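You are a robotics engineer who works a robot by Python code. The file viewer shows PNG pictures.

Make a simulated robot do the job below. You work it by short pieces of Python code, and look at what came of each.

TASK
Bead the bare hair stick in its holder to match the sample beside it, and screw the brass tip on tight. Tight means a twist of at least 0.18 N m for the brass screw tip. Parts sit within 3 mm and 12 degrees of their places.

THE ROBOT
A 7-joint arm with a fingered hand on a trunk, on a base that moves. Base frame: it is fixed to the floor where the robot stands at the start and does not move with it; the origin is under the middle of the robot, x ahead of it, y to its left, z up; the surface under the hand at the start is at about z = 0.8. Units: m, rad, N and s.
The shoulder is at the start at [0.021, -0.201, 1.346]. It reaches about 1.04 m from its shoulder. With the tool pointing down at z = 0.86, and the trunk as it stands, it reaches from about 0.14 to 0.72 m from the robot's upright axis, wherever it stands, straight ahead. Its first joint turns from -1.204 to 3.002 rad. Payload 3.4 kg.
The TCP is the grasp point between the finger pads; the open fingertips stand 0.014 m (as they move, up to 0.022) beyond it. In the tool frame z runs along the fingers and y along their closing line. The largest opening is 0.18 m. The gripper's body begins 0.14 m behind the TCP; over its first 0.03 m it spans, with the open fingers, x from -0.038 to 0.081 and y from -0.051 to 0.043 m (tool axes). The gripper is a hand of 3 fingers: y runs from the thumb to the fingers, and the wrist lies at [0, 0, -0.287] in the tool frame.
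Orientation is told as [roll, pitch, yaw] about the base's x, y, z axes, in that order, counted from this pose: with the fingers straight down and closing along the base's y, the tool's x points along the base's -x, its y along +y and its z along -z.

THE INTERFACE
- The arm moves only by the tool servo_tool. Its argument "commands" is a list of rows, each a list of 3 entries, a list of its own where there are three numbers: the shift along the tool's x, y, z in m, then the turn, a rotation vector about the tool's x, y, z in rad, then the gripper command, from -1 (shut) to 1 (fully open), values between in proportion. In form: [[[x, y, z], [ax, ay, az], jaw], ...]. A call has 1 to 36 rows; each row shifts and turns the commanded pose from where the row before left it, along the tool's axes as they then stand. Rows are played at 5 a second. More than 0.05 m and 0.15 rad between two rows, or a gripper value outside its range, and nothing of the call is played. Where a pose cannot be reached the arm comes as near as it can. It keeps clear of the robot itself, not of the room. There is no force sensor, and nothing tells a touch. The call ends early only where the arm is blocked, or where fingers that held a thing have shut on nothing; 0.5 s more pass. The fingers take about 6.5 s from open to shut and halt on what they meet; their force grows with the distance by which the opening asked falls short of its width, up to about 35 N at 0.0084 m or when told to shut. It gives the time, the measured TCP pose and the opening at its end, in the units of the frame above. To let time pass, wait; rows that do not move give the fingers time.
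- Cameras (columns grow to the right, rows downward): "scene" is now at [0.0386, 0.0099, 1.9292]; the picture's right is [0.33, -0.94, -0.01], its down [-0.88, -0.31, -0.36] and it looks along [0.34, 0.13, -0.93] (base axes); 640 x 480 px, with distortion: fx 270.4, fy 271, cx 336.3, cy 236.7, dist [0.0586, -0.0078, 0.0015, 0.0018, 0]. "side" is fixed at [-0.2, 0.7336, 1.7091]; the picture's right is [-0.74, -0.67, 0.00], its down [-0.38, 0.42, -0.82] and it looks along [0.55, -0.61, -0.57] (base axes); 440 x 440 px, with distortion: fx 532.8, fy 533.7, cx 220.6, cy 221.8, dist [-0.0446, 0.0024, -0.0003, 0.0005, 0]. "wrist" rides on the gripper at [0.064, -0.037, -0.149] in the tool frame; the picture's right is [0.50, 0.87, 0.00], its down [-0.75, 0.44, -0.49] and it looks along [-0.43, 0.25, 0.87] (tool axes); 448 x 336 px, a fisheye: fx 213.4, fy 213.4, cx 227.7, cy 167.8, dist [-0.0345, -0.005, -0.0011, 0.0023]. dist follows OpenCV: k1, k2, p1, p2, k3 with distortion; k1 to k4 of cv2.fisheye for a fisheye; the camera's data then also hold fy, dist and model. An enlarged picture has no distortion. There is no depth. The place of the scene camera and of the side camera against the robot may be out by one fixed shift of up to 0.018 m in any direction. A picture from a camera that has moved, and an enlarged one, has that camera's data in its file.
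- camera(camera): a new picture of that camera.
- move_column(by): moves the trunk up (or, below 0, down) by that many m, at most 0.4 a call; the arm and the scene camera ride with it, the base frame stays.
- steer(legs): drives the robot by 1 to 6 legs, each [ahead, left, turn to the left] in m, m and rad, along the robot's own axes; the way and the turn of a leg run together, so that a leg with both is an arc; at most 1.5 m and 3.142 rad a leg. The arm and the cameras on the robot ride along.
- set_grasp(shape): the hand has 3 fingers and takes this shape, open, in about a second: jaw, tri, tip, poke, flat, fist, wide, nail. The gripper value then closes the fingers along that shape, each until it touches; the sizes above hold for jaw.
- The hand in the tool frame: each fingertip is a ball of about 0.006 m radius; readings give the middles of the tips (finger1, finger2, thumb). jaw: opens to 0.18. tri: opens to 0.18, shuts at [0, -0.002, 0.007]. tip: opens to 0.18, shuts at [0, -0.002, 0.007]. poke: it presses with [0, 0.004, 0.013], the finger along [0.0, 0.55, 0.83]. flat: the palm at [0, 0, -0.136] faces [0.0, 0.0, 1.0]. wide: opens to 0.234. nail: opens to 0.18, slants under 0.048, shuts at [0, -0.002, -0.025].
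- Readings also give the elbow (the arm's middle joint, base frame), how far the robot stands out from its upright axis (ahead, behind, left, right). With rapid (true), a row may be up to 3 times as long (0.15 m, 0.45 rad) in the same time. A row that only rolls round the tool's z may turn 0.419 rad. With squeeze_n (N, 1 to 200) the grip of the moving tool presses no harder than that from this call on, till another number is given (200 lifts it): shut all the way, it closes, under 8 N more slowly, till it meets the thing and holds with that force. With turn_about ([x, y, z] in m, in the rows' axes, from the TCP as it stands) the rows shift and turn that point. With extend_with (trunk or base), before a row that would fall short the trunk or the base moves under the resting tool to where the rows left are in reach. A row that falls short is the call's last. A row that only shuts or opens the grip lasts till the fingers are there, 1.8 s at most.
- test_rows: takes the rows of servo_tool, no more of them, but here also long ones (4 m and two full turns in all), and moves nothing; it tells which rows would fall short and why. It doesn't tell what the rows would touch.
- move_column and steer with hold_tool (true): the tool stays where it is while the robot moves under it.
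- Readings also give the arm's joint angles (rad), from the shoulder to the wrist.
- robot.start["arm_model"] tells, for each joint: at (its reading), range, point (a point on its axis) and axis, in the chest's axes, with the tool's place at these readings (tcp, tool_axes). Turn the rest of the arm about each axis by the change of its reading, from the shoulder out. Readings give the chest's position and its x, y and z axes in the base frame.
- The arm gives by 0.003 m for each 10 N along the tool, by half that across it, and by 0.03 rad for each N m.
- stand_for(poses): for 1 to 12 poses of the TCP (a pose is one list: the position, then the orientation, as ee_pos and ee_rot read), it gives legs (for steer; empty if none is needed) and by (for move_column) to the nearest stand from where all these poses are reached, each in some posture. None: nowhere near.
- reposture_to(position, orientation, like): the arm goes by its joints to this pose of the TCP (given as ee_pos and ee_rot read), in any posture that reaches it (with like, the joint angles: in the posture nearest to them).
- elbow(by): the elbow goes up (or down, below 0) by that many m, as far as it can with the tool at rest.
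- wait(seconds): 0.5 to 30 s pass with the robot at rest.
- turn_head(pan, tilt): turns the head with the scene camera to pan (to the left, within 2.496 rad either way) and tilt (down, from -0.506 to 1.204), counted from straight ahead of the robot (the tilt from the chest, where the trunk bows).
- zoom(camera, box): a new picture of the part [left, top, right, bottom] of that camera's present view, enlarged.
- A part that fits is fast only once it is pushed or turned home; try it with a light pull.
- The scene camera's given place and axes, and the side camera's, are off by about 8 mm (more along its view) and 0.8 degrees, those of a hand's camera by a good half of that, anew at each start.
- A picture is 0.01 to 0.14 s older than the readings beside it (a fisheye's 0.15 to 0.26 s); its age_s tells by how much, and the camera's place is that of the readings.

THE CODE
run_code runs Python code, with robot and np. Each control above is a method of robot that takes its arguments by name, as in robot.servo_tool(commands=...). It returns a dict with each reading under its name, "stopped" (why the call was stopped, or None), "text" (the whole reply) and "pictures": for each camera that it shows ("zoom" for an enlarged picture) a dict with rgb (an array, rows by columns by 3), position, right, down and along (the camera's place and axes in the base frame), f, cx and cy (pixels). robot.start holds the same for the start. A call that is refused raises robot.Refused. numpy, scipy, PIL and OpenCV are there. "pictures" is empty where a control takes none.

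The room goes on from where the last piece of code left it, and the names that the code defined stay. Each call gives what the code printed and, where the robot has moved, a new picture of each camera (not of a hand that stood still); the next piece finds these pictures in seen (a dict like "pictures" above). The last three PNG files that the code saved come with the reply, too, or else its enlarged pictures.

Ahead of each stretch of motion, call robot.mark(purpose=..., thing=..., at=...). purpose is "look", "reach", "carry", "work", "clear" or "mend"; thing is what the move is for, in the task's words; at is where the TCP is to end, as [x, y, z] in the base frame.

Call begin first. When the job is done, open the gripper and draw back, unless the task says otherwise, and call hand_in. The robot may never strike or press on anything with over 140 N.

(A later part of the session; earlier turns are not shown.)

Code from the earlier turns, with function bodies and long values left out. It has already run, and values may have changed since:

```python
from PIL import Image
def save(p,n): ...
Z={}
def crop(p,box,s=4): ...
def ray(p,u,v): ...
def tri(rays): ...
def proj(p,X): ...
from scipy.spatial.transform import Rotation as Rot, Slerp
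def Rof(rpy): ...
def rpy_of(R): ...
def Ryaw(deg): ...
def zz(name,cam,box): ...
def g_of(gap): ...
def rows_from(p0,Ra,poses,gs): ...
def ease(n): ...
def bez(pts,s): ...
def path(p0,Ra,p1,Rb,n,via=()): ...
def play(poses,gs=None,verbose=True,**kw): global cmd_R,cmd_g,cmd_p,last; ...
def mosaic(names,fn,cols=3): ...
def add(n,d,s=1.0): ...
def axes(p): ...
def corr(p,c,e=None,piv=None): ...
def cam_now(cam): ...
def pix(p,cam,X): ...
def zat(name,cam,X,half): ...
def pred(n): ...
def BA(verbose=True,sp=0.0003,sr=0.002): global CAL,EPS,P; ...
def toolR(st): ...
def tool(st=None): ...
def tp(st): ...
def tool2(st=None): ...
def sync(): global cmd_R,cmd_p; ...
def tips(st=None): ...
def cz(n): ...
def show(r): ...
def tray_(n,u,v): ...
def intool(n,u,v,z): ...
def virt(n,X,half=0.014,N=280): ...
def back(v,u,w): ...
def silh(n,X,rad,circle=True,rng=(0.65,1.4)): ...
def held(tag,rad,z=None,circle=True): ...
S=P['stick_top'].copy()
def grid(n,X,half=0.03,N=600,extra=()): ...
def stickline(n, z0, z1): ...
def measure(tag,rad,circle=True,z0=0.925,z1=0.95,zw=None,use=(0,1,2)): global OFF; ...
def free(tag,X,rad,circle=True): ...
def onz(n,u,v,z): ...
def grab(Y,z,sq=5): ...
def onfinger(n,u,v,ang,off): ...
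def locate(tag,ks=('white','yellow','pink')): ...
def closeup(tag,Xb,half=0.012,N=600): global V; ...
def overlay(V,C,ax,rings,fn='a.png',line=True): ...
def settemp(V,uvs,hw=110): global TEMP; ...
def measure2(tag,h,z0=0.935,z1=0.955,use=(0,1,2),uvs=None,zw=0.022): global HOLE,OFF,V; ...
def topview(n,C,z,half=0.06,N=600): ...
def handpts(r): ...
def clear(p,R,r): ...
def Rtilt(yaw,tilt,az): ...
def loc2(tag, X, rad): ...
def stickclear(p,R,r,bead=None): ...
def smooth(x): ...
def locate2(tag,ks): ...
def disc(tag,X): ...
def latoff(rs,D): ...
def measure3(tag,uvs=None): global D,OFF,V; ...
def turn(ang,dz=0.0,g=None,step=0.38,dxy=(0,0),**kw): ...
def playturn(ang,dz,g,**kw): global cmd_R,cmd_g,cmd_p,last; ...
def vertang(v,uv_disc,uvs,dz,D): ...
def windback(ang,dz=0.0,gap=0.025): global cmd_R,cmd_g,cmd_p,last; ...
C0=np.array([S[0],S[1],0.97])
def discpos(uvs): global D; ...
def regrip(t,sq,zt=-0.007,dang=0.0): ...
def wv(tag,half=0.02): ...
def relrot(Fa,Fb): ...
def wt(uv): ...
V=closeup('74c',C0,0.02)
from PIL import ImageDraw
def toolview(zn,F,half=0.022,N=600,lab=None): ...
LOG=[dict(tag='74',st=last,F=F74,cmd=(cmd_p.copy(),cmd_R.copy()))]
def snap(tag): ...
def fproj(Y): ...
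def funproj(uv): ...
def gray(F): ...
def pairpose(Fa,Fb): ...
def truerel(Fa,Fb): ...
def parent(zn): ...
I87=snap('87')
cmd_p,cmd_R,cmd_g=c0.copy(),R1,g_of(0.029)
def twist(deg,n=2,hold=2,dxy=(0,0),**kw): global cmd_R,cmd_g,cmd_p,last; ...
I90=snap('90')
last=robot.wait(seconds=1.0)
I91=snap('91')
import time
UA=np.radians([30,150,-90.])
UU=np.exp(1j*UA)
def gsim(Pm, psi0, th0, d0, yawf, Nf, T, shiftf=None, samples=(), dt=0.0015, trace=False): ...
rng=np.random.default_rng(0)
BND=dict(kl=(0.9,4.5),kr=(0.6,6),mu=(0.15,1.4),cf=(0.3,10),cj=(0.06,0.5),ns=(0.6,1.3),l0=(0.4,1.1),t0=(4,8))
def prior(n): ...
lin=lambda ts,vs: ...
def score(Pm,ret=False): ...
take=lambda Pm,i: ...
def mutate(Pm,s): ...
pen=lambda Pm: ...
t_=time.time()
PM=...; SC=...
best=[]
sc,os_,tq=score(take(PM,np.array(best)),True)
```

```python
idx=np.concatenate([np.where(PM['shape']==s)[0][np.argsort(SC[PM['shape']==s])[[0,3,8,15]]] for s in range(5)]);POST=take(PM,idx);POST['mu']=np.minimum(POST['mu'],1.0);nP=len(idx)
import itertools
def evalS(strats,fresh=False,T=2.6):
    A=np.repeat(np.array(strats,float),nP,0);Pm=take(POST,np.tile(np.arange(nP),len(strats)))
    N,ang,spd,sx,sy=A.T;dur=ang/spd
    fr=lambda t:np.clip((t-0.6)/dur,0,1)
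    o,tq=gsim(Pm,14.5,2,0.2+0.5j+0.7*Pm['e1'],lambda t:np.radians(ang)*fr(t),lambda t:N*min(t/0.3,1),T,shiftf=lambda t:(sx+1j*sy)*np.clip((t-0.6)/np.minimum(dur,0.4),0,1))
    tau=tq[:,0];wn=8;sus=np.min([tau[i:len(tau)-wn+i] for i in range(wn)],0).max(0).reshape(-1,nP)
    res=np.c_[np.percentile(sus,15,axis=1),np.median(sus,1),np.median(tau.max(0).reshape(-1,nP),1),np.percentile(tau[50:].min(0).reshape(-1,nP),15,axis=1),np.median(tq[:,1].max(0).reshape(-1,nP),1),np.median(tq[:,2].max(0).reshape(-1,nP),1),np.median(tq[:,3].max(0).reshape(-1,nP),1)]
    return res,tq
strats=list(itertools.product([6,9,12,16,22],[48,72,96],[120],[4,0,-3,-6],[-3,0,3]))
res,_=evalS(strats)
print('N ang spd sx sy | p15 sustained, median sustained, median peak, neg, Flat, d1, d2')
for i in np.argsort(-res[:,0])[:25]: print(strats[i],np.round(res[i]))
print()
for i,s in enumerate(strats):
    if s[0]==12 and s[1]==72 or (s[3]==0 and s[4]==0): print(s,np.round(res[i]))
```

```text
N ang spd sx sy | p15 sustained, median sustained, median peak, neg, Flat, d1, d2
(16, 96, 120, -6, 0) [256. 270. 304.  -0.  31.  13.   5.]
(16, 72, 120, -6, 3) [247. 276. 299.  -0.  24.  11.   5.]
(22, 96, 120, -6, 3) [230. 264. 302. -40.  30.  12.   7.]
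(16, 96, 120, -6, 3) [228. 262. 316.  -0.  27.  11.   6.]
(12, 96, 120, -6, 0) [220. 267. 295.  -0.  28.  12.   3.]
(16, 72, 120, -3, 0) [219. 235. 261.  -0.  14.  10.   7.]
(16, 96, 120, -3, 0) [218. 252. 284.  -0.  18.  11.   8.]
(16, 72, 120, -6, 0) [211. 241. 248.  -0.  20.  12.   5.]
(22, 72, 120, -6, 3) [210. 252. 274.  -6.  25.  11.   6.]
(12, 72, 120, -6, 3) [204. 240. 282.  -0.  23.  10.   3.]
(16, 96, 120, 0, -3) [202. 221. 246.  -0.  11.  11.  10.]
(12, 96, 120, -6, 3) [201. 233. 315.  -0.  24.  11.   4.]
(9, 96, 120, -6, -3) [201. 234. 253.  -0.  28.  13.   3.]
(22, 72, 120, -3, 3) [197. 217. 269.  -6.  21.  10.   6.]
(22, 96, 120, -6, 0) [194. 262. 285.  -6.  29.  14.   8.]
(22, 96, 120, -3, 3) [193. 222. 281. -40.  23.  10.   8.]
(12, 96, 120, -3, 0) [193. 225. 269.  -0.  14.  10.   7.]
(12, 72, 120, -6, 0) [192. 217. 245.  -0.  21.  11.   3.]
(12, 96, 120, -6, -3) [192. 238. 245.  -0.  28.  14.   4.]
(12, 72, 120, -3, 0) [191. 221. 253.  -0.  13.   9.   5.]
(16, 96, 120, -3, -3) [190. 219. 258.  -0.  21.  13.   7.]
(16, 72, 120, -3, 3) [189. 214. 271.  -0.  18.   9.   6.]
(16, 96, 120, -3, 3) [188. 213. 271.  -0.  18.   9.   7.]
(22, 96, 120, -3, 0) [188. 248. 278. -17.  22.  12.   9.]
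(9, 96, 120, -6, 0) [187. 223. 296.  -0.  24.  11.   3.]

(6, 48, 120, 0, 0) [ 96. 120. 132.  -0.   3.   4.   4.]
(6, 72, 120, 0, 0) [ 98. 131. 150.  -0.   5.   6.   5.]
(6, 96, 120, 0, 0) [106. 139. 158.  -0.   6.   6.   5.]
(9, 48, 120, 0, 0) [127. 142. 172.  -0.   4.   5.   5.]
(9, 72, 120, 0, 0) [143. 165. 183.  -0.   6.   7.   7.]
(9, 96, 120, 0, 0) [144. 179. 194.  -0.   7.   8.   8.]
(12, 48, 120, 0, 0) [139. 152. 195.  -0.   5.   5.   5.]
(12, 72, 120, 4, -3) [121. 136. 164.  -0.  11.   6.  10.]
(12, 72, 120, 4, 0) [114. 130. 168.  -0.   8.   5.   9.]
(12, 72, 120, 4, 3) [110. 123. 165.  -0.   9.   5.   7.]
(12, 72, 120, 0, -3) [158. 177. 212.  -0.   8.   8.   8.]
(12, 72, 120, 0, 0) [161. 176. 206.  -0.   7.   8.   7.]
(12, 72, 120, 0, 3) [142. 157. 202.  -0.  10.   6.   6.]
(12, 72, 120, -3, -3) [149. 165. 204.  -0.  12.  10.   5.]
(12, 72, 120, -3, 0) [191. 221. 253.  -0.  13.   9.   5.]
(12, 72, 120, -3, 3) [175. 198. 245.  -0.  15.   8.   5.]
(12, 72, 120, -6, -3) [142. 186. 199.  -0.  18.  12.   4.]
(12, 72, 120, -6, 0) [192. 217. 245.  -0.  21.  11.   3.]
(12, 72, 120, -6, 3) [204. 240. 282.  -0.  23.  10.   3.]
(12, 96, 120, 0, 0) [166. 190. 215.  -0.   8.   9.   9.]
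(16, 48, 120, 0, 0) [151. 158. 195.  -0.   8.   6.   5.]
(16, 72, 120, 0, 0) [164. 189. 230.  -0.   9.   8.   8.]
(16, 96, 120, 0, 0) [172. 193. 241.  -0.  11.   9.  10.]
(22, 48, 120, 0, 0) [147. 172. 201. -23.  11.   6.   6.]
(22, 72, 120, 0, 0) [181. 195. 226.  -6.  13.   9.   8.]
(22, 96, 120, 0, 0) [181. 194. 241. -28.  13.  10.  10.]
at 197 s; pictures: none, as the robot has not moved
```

```python
def evalH(strats,T=2.8,POST_=None):
    PO=POST_ or POST
    A=np.repeat(np.array(strats,float),nP,0);Pm=take(PO,np.tile(np.arange(nP),len(strats)))
    N,ang,spd,dx,dy=A.T;dur=ang/spd
    fr=lambda t:np.clip((t-0.6)/dur,0,1)
    o,tq=gsim(Pm,14.5,2,0.7*Pm['e1'],lambda t:np.radians(ang)*fr(t),lambda t:N*min(t/0.3,1),T,shiftf=lambda t:-(dx+1j*dy)*np.clip((t-0.6)/0.4,0,1)*np.exp(1j*np.radians(ang)*fr(t)),samples=(T-0.05,))
    tau=tq[:,0];wn=10;sus=np.min([tau[i:len(tau)-wn+i] for i in range(wn)],0).max(0).reshape(-1,nP);md=lambda x:np.median(x.reshape(-1,nP),1)
    res=np.c_[np.percentile(sus,15,axis=1),np.median(sus,1),md(tau.max(0)),np.percentile(tau[50:].min(0).reshape(-1,nP),15,axis=1),md(tq[:,1].max(0)),md(tq[:,2].max(0)),md(tq[:,3].max(0)),md(list(o.values())[0][:,2])]
    return res,tq
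strats=list(itertools.product([12,16,20],[72,96],[120],[0,2,3.5,5,6.5],[-4,-2,0,2]))
res,tq=evalH(strats)
Plow=dict(POST);Plow['mu']=np.full(nP,0.6);Plow['cf']=POST['cf']*0.5
res2,_=evalH(strats,POST_=Plow)
for i in np.argsort(-(res[:,0]+res2[:,1]))[:26]: print(strats[i],np.round(res[i]),np.round(res2[i,:4]))
i=strats.index((16,96,120,3.5,-2));print(np.round(np.median(tq[::4,:,i*nP:(i+1)*nP],2)).astype(int).T.tolist())
```

```text
(16, 72, 120, 2, -4) [214. 233. 256. -20.  15.  10.   7.   1.] [136. 169. 197. -34.]
(16, 96, 120, 2, -4) [211. 245. 282. -20.  18.  12.   8.   1.] [140. 170. 213. -34.]
(16, 96, 120, 3.5, -4) [208. 231. 274. -21.  20.  12.   6.   4.] [150. 167. 221. -34.]
(16, 72, 120, 3.5, -4) [198. 221. 256. -21.  14.  11.   6.   3.] [155. 172. 210. -34.]
(20, 72, 120, 2, -4) [200. 229. 262.  -6.  16.  10.   7.   1.] [132. 169. 206. -28.]
(20, 96, 120, 2, -4) [194. 248. 275.  -6.  18.  12.   9.   1.] [134. 174. 213. -35.]
(16, 96, 120, 3.5, -2) [205. 230. 264. -23.  15.  12.   9.   3.] [142. 160. 203. -35.]
(16, 96, 120, 2, -2) [199. 221. 270. -20.  14.  11.   9.   1.] [131. 164. 192. -35.]
(20, 96, 120, 3.5, -4) [179. 240. 278. -22.  19.  13.   9.   3.] [156. 181. 217. -27.]
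(16, 96, 120, 5, -4) [189. 214. 262. -20.  19.  13.   5.   5.] [144. 169. 210. -35.]
(16, 72, 120, 3.5, -2) [200. 220. 250. -23.  11.  10.   7.   3.] [142. 157. 198. -35.]
(16, 72, 120, 5, -4) [185. 205. 230. -20.  14.  11.   5.   4.] [143. 169. 197. -34.]
(20, 72, 120, 2, -2) [191. 211. 246.  -6.  13.   9.   8.   1.] [120. 161. 194. -28.]
(16, 96, 120, 5, -2) [189. 209. 259. -20.  16.  12.   6.   5.] [133. 162. 199. -34.]
(20, 96, 120, 3.5, -2) [180. 235. 269.  -6.  15.  12.  10.   3.] [142. 171. 208. -39.]
(20, 96, 120, 2, -2) [188. 217. 265.  -6.  14.  11.  10.   1.] [122. 161. 199. -39.]
(16, 72, 120, 2, -2) [191. 221. 247. -20.  11.   9.   7.   1.] [124. 158. 180. -35.]
(20, 96, 120, 5, -4) [171. 222. 258.  -7.  19.  14.   9.   5.] [150. 174. 227. -27.]
(20, 72, 120, 3.5, -4) [171. 216. 252.  -7.  15.  11.   7.   3.] [152. 173. 201. -27.]
(20, 72, 120, 0, -4) [190. 201. 255.  -6.  16.   9.   7.  -0.] [113. 150. 189. -41.]
(12, 96, 120, 2, -4) [194. 231. 263.  -0.  15.  11.   6.   1.] [124. 142. 183.  -7.]
(12, 72, 120, 3.5, -4) [182. 195. 232.  -0.  14.  10.   4.   3.] [129. 154. 182.  -7.]
(20, 96, 120, 3.5, 0) [173. 222. 249.  -7.  12.  11.  11.   3.] [126. 162. 198. -44.]
(16, 96, 120, 3.5, 0) [189. 211. 256. -23.  10.  11.  10.   3.] [128. 146. 185. -35.]
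(12, 96, 120, 3.5, -4) [188. 220. 238.  -0.  18.  12.   4.   3.] [130. 145. 194.  -7.]
(16, 96, 120, 0, -4) [183. 202. 254. -20.  15.  10.   8.  -1.] [118. 149. 195. -47.]
[[0, 0, 0, 0, 0, 0, 0, 0, 0, 0, 1, 2, 0, 2, 21, 55, 91, 123, 164, 174, 178, 205, 203, 227, 243, 226, 219, 213, 210, 210, 206, 195, 190, 186, 182, 170, 167, 163, 157, 164, 161, 157, 153, 149, 147, 145, 146], [0, 0, 0, 0, 0, 0, 0, 0, 0, 0, 0, 0, 0, 0, 0, 1, 2, 3, 4, 5, 6, 7, 9, 10, 11, 11, 11, 12, 12, 12, 11, 11, 11, 11, 11, 11, 10, 10, 10, 10, 10, 10, 10, 10, 10, 10, 10], [0, 0, 0, 0, 0, 0, 0, 0, 0, 0, 0, 0, 0, 0, 0, 1, 2, 3, 4, 5, 6, 7, 8, 9, 9, 10, 11, 11, 11, 11, 12, 12, 11, 11, 11, 11, 11, 11, 11, 11, 11, 11, 11, 11, 11, 11, 11], [0, 0, 0, 0, 0, 0, 0, 0, 0, 0, 0, 0, 0, 0, 0, 1, 1, 2, 3, 4, 5, 5, 6, 6, 7, 7, 8, 8, 8, 8, 8, 8, 8, 8, 8, 8, 8, 8, 8, 8, 8, 7, 7, 7, 7, 7, 7]]
at 197 s; pictures: none, as the robot has not moved
```

```python
def evalW(strats,T=2.8,PO=None):
    PO=PO or POST
    A=np.repeat(np.array(strats,float),nP,0);Pm=take(PO,np.tile(np.arange(nP),len(strats)))
    N,ang,ts,sx,sy=A.T;dur=ang/120
    o,tq=gsim(Pm,14.5,2,0.2+0.5j+0.7*Pm['e1'],lambda t:np.radians(ang)*np.clip((t-0.6)/dur,0,1),lambda t:N*min(t/0.3,1),T,shiftf=lambda t:(sx+1j*sy)*np.clip((t-0.6)/ts,0,1),samples=(2.2,))
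    tau=tq[:,0];wn=10;sus=np.min([tau[i:len(tau)-wn+i] for i in range(wn)],0).max(0).reshape(-1,nP);md=lambda x:np.median(x.reshape(-1,nP),1)
    res=np.c_[np.percentile(sus,15,axis=1),np.median(sus,1),md(tau.max(0)),np.percentile(tau[90:].min(0).reshape(-1,nP),10,axis=1),md(tq[:,1].max(0)),md(o[2.2][:,0]),md(o[2.2][:,1]),md(o[2.2][:,2]),md(tau[147])]
    return res,tq
strats=list(itertools.product([15,18],[84,96],[0.4,0.6,0.8],[-4,-5.5],[-1,1,3]))
res,tq=evalW(strats);res2,_=evalW(strats,PO=Plow)
for i in np.argsort(-(res[:,0]+res2[:,1]))[:30]: print(strats[i],np.round(res[i]),np.round(res2[i,:4]))
```

```text
(18, 96, 0.6, -5.5, -1) [220. 249. 291.  93.  26.  12.   6.   3. 198.] [151. 195. 227.  27.]
(18, 96, 0.8, -5.5, -1) [224. 255. 287.  96.  24.  12.   7.   2. 203.] [150. 190. 222.  37.]
(15, 96, 0.6, -5.5, -1) [227. 258. 286. 111.  28.  12.   3.   3. 193.] [149. 184. 221.  42.]
(18, 96, 0.4, -5.5, -1) [220. 247. 279.  92.  27.  13.   5.   3. 206.] [161. 191. 238.  34.]
(15, 96, 0.4, -5.5, -1) [224. 254. 289.  98.  29.  12.   2.   3. 207.] [149. 181. 237.  42.]
(18, 96, 0.4, -4, -1) [215. 250. 282.  89.  23.  12.   7.   2. 192.] [150. 184. 226.  42.]
(15, 96, 0.8, -5.5, -1) [223. 252. 285. 114.  23.  12.   6.   2. 184.] [145. 176. 212.  50.]
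(18, 96, 0.6, -4, -1) [217. 258. 284.  92.  22.  11.   8.   2. 196.] [147. 180. 216.  40.]
(18, 84, 0.4, -5.5, -1) [216. 240. 266.  79.  23.  12.   5.   4. 166.] [163. 181. 232.  38.]
(18, 96, 0.4, -5.5, 1) [222. 269. 302.  88.  27.  11.   7.  -0. 156.] [157. 173. 233. -28.]
(15, 96, 0.4, -4, -1) [216. 235. 287. 108.  24.  11.   5.   2. 179.] [142. 177. 209.  60.]
(18, 84, 0.6, -5.5, -1) [208. 239. 275.  86.  21.  12.   6.   3. 169.] [155. 184. 220.  30.]
(18, 84, 0.4, -5.5, 1) [216. 255. 300.  72.  26.  11.   6.   2. 183.] [157. 173. 233.  18.]
(18, 84, 0.8, -5.5, -1) [210. 248. 278.  71.  21.  11.   7.   3. 169.] [150. 179. 212.  27.]
(18, 96, 0.8, -4, -1) [219. 244. 278.  92.  19.  11.   8.   2. 186.] [137. 166. 223.  38.]
(15, 96, 0.8, -4, -1) [212. 245. 281. 109.  17.  11.   7.   1. 180.] [143. 172. 202.  49.]
(18, 84, 0.4, -4, -1) [212. 244. 275.  73.  20.  11.   7.   3. 168.] [152. 172. 221.  28.]
(15, 84, 0.6, -5.5, 1) [214. 243. 289.  91.  23.  10.   5.   1. 185.] [141. 168. 210.  32.]
(18, 84, 0.6, -5.5, 1) [212. 258. 295.  71.  23.  11.   6.   2. 174.] [148. 168. 225.  19.]
(15, 96, 0.4, -5.5, 1) [214. 248. 308.  90.  27.  10.   5.  -1. 159.] [140. 166. 224.   4.]
(18, 84, 0.6, -4, -1) [206. 246. 276.  62.  20.  11.   7.   3. 165.] [147. 174. 208.  27.]
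(15, 96, 0.6, -4, -1) [202. 243. 284. 110.  21.  11.   6.   2. 179.] [136. 176. 203.  61.]
(15, 84, 0.6, -4, -1) [211. 230. 275.  71.  19.  10.   5.   3. 161.] [145. 167. 194.  58.]
(15, 84, 0.6, -5.5, -1) [209. 236. 274.  91.  23.  11.   3.   3. 166.] [151. 169. 216.  37.]
(15, 84, 0.4, -5.5, 1) [216. 249. 302.  90.  25.  10.   4.   1. 183.] [150. 161. 224.  28.]
(15, 84, 0.8, -5.5, -1) [211. 233. 276.  87.  20.  11.   5.   3. 168.] [148. 166. 196.  30.]
(18, 96, 0.6, -5.5, 1) [209. 269. 299.  87.  26.  11.   7.  -0. 154.] [139. 167. 225. -19.]
(15, 84, 0.4, -5.5, -1) [205. 239. 269. 100.  24.  11.   2.   3. 168.] [150. 169. 229.  21.]
(15, 84, 0.4, -4, -1) [209. 244. 281.  71.  21.  11.   4.   3. 160.] [147. 165. 207.  55.]
(18, 84, 0.4, -4, 1) [208. 242. 289.  93.  21.  10.   7.   1. 163.] [139. 164. 222.  22.]
at 197 s; pictures: none, as the robot has not moved
```

```python
sh=np.array([-0.005,-0.0005,0]);rows=[[[0,0,0],[0,0,0],-1]];a=0.415
for k in range(4):
    d_=Rot.from_rotvec([0,0,-a*k]).apply(sh/3) if k<3 else np.zeros(3)
    rows.append([[float(x) for x in d_],[0,0,a],-1])
rows+=[[[0,0,0],[0,0,0],-1]]*3
print(robot.test_rows(commands=rows)['text'][:200])
robot.mark(purpose='work',thing='brass screw tip',at=[float(x) for x in cmd_p+cmd_R@sh])
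last=robot.servo_tool(commands=rows,squeeze_n=17,rapid=True)
for rw in rows: cmd_p=cmd_p+cmd_R@np.array(rw[0],float);cmd_R=cmd_R@Rot.from_rotvec(rw[1]).as_matrix()
show(last)
I92=snap('92');mosaic(I91+I92,'m92.png')
print('az',np.degrees(np.arctan2(-V[0]['along'][1],-V[0]['along'][0])))
```

```text
every row is in reach
fingertips at the last pose, as now bent (base frame): [[0.593, 0.006, 0.967], [0.574, 0.003, 0.967], [0.581, 0.022, 0.967]]
t 199.2 pos [0.5815, 0.0171, 0.9751] rot [-0.004, 0.01, -3.03] gap 0.0039 stopped None
 tips [[0.0056, -0.0082, 0.0035], [-0.0068, -0.0067, 0.0061], [0.0001, -0.0081, 0.006]] 
 q [1.126, 0.284, -1.206, 1.639, 1.133, -1.798, 2.683] chest [0.0044, 0.0014, 1.3461]
 by cam [0.5807 0.0153 0.9752] [-0.005   0.0104 -3.0326]
 meas-cmd mm [-0.66  7.05  2.74] rot mrad [ 7.2 -7.8 -4.8]
m92.png cell 600 600
az 37.33228214713436
at 199 s; pictures: scene, wrist, side, m92.png
```

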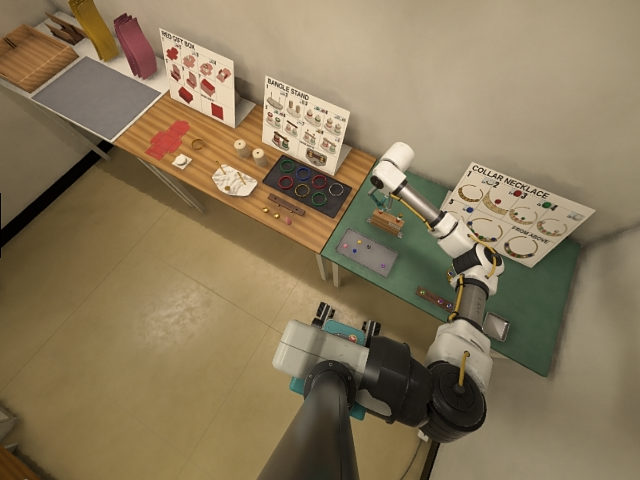

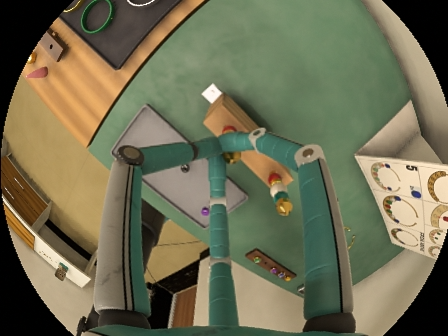

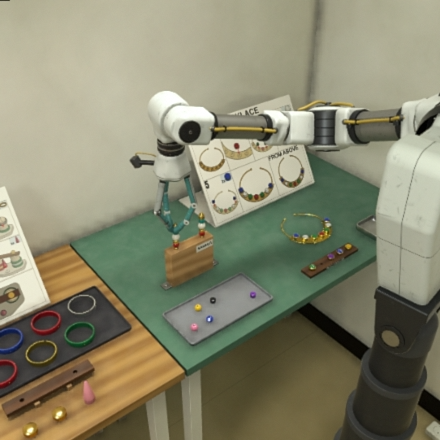

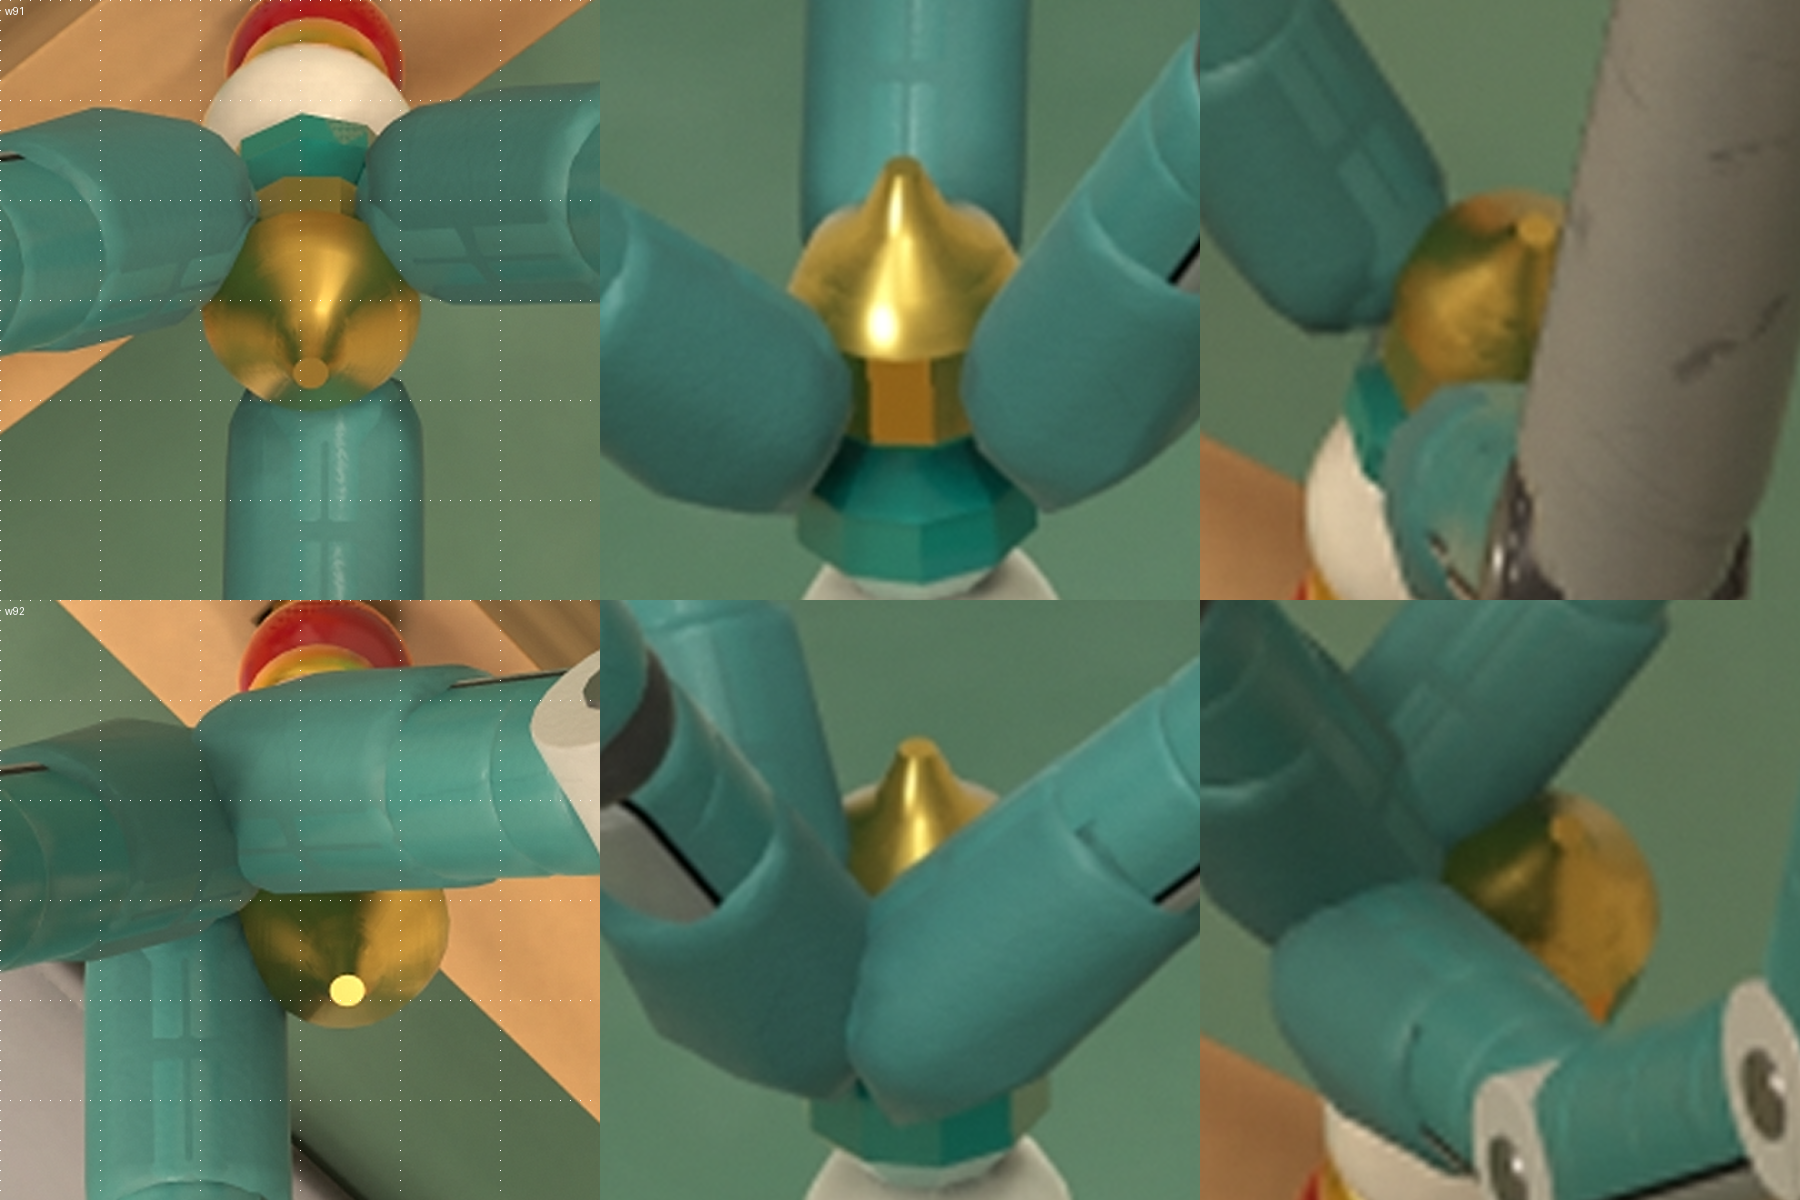

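```python
c0=np.array([0.5817,0.0150,0.9730])
robot.mark(purpose='clear',thing='brass screw tip',at=[float(x) for x in c0])
print(cmd_p)
p0=cmd_p.copy()
r=play([((p0+c0)/2,cmd_R),(c0,cmd_R),(c0,cmd_R)],g_of(0.032))
I93=snap('93');mosaic(I87+I93,'m93.png')
print('az',np.degrees(np.arctan2(-V[0]['along'][1],-V[0]['along'][0])))
ks=list(Z.keys());i1=ks.index('w55');print(ks[i1-45:i1])
```

```text
[0.5817 0.0092 0.9724]
t 200.3 pos [0.5824, 0.0178, 0.9747] rot [0.003, 0.007, -3.03] gap 0.0326 stopped None
 tips [[0.0202, 0.0114, 0.0068], [-0.0187, 0.0112, 0.0067], [0.001, -0.0227, 0.0065]] 
 q [1.131, 0.271, -1.21, 1.627, 1.131, -1.806, 2.681] chest [0.0073, -0.0028, 1.3459]
 by cam [0.5824 0.0155 0.9749] [ 0.002   0.01   -3.0291]
 meas-cmd mm [0.69 1.65 1.82] rot mrad [ 0.1 -6.9 -3.1]
m93.png cell 600 600
az 37.69523236846746
['w41_black', 'w41d', 'w42_yellow', 'w42_pink', 'w42_black', 'w42d', 'side42', 'w43_yellow', 'w43_pink', 'w43_black', 'w43d', 'side43', 'w44d', 'side44', 'w45c', 'side45c', 'scene45c', 'w46', 'side46', 'scene46', 'w47', 'side47', 'scene47', 'w48', 'side48', 'scene48', 'w49', 'side49', 'scene49', 'w50', 'side50', 'scene50', 'w51', 'side51', 'scene51', 'w52', 'side52', 'scene52', 'w53', 'side53', 'scene53', 'w54', 'side54', 'scene54', 'side54b']
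at 200 s; pictures: scene, wrist, side, m93.png
```

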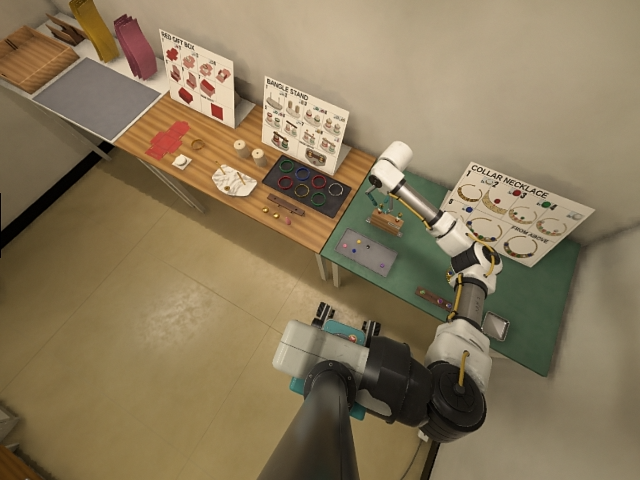

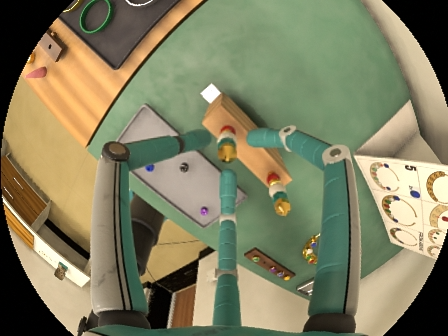

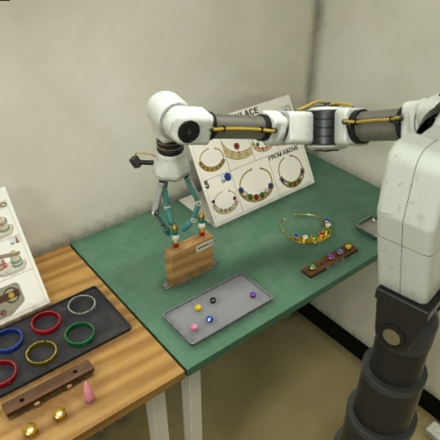

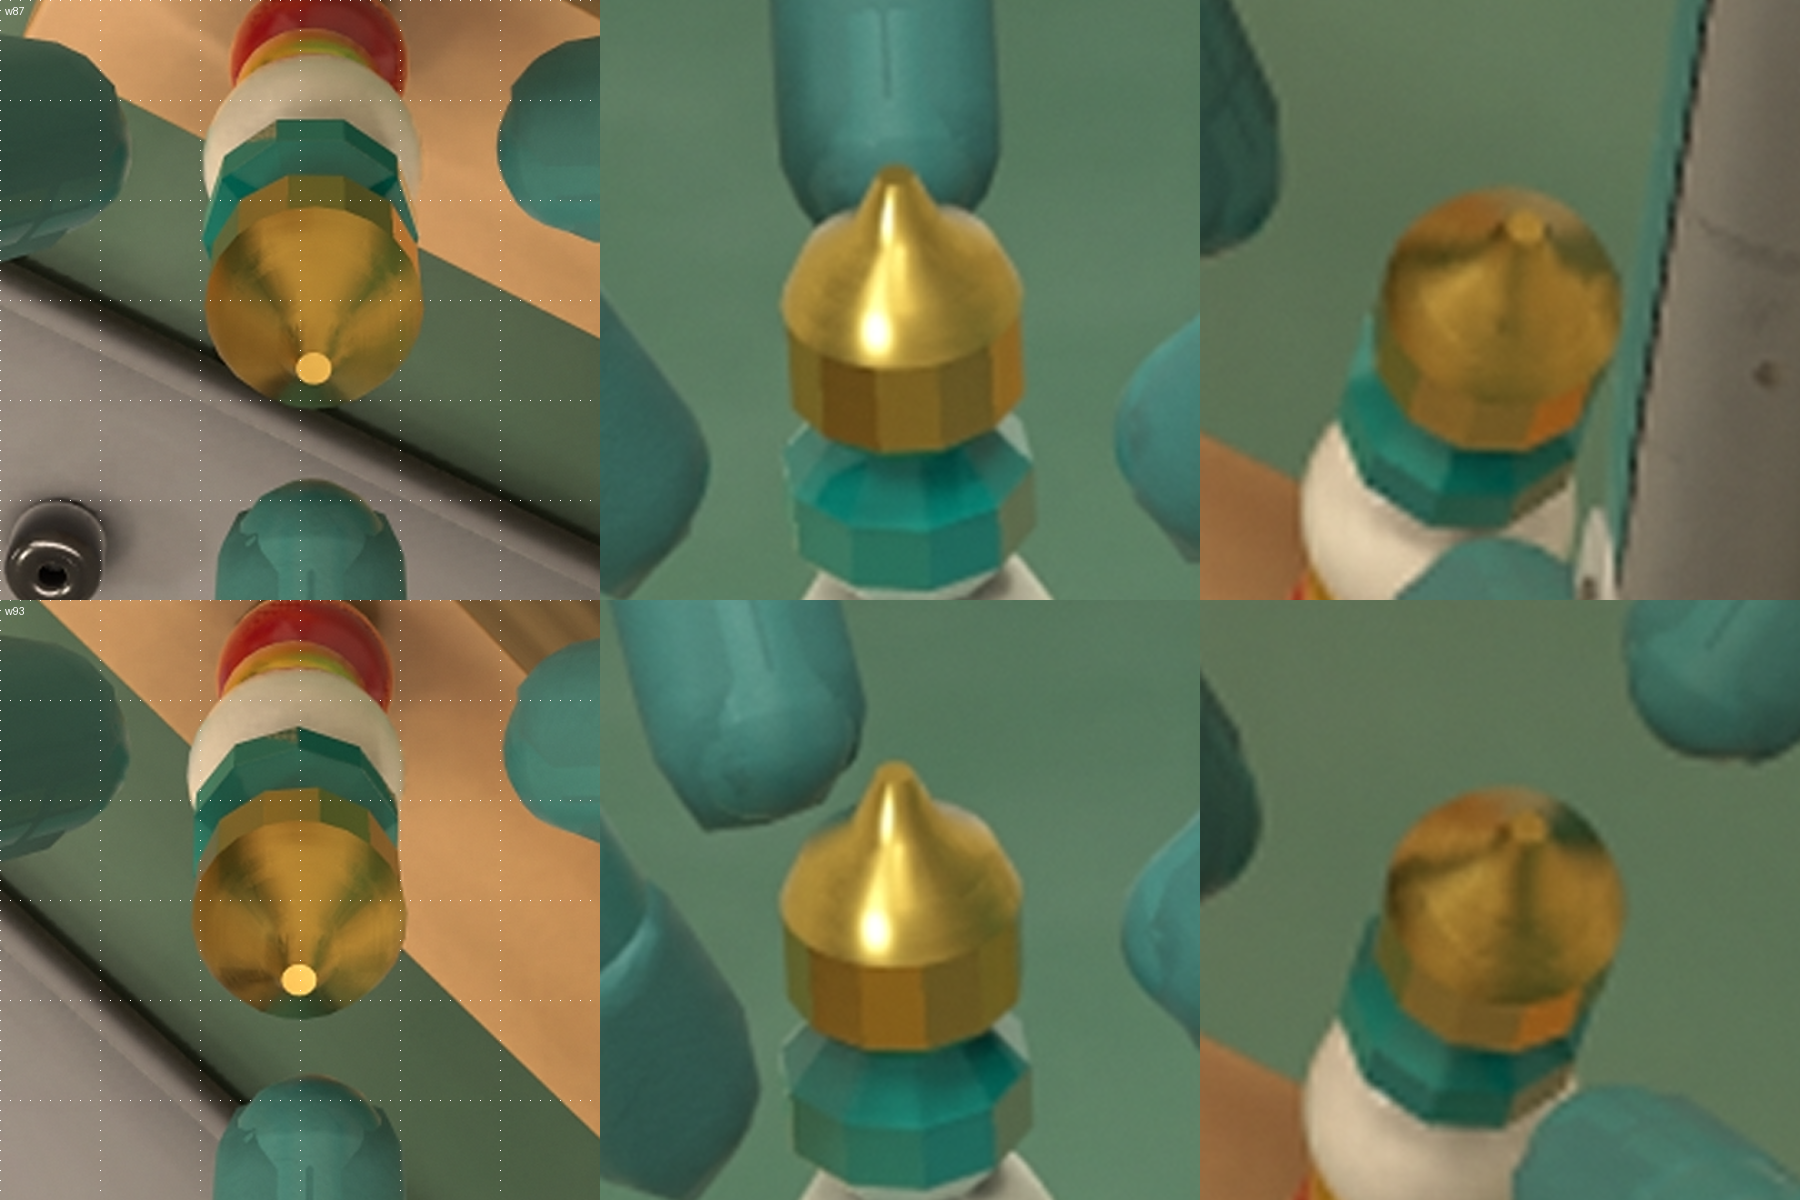

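```python
ims=[]
for k in ['w46','w47','w48','w49','w50','w51','w52','w53','w54','w55','w56','w57']:
    t_,F=parent(k);az=np.degrees(np.arctan2(F['position'][1]-S[1],F['position'][0]-S[0]))
    ims.append(toolview(k,F,half=0.018,N=450,lab='%s t=%s az=%.1f'%(k,t_,az)))
mosaic(ims,'m94.png',4)
ims=[]
for t in ['66c','67c','68c','74c','87c','88c','91c','93c']:
    v=virt('side'+t,C0-[0,0,0.008],0.011,450);im=Image.fromarray(v['rgb']);ImageDraw.Draw(im).text((5,5),t,fill=(255,255,255));ims.append(im)
mosaic(ims,'m94b.png',4)
```

```text
m94.png cell 450 450
m94b.png cell 450 450
at 200 s; pictures: m94.png, m94b.png
```

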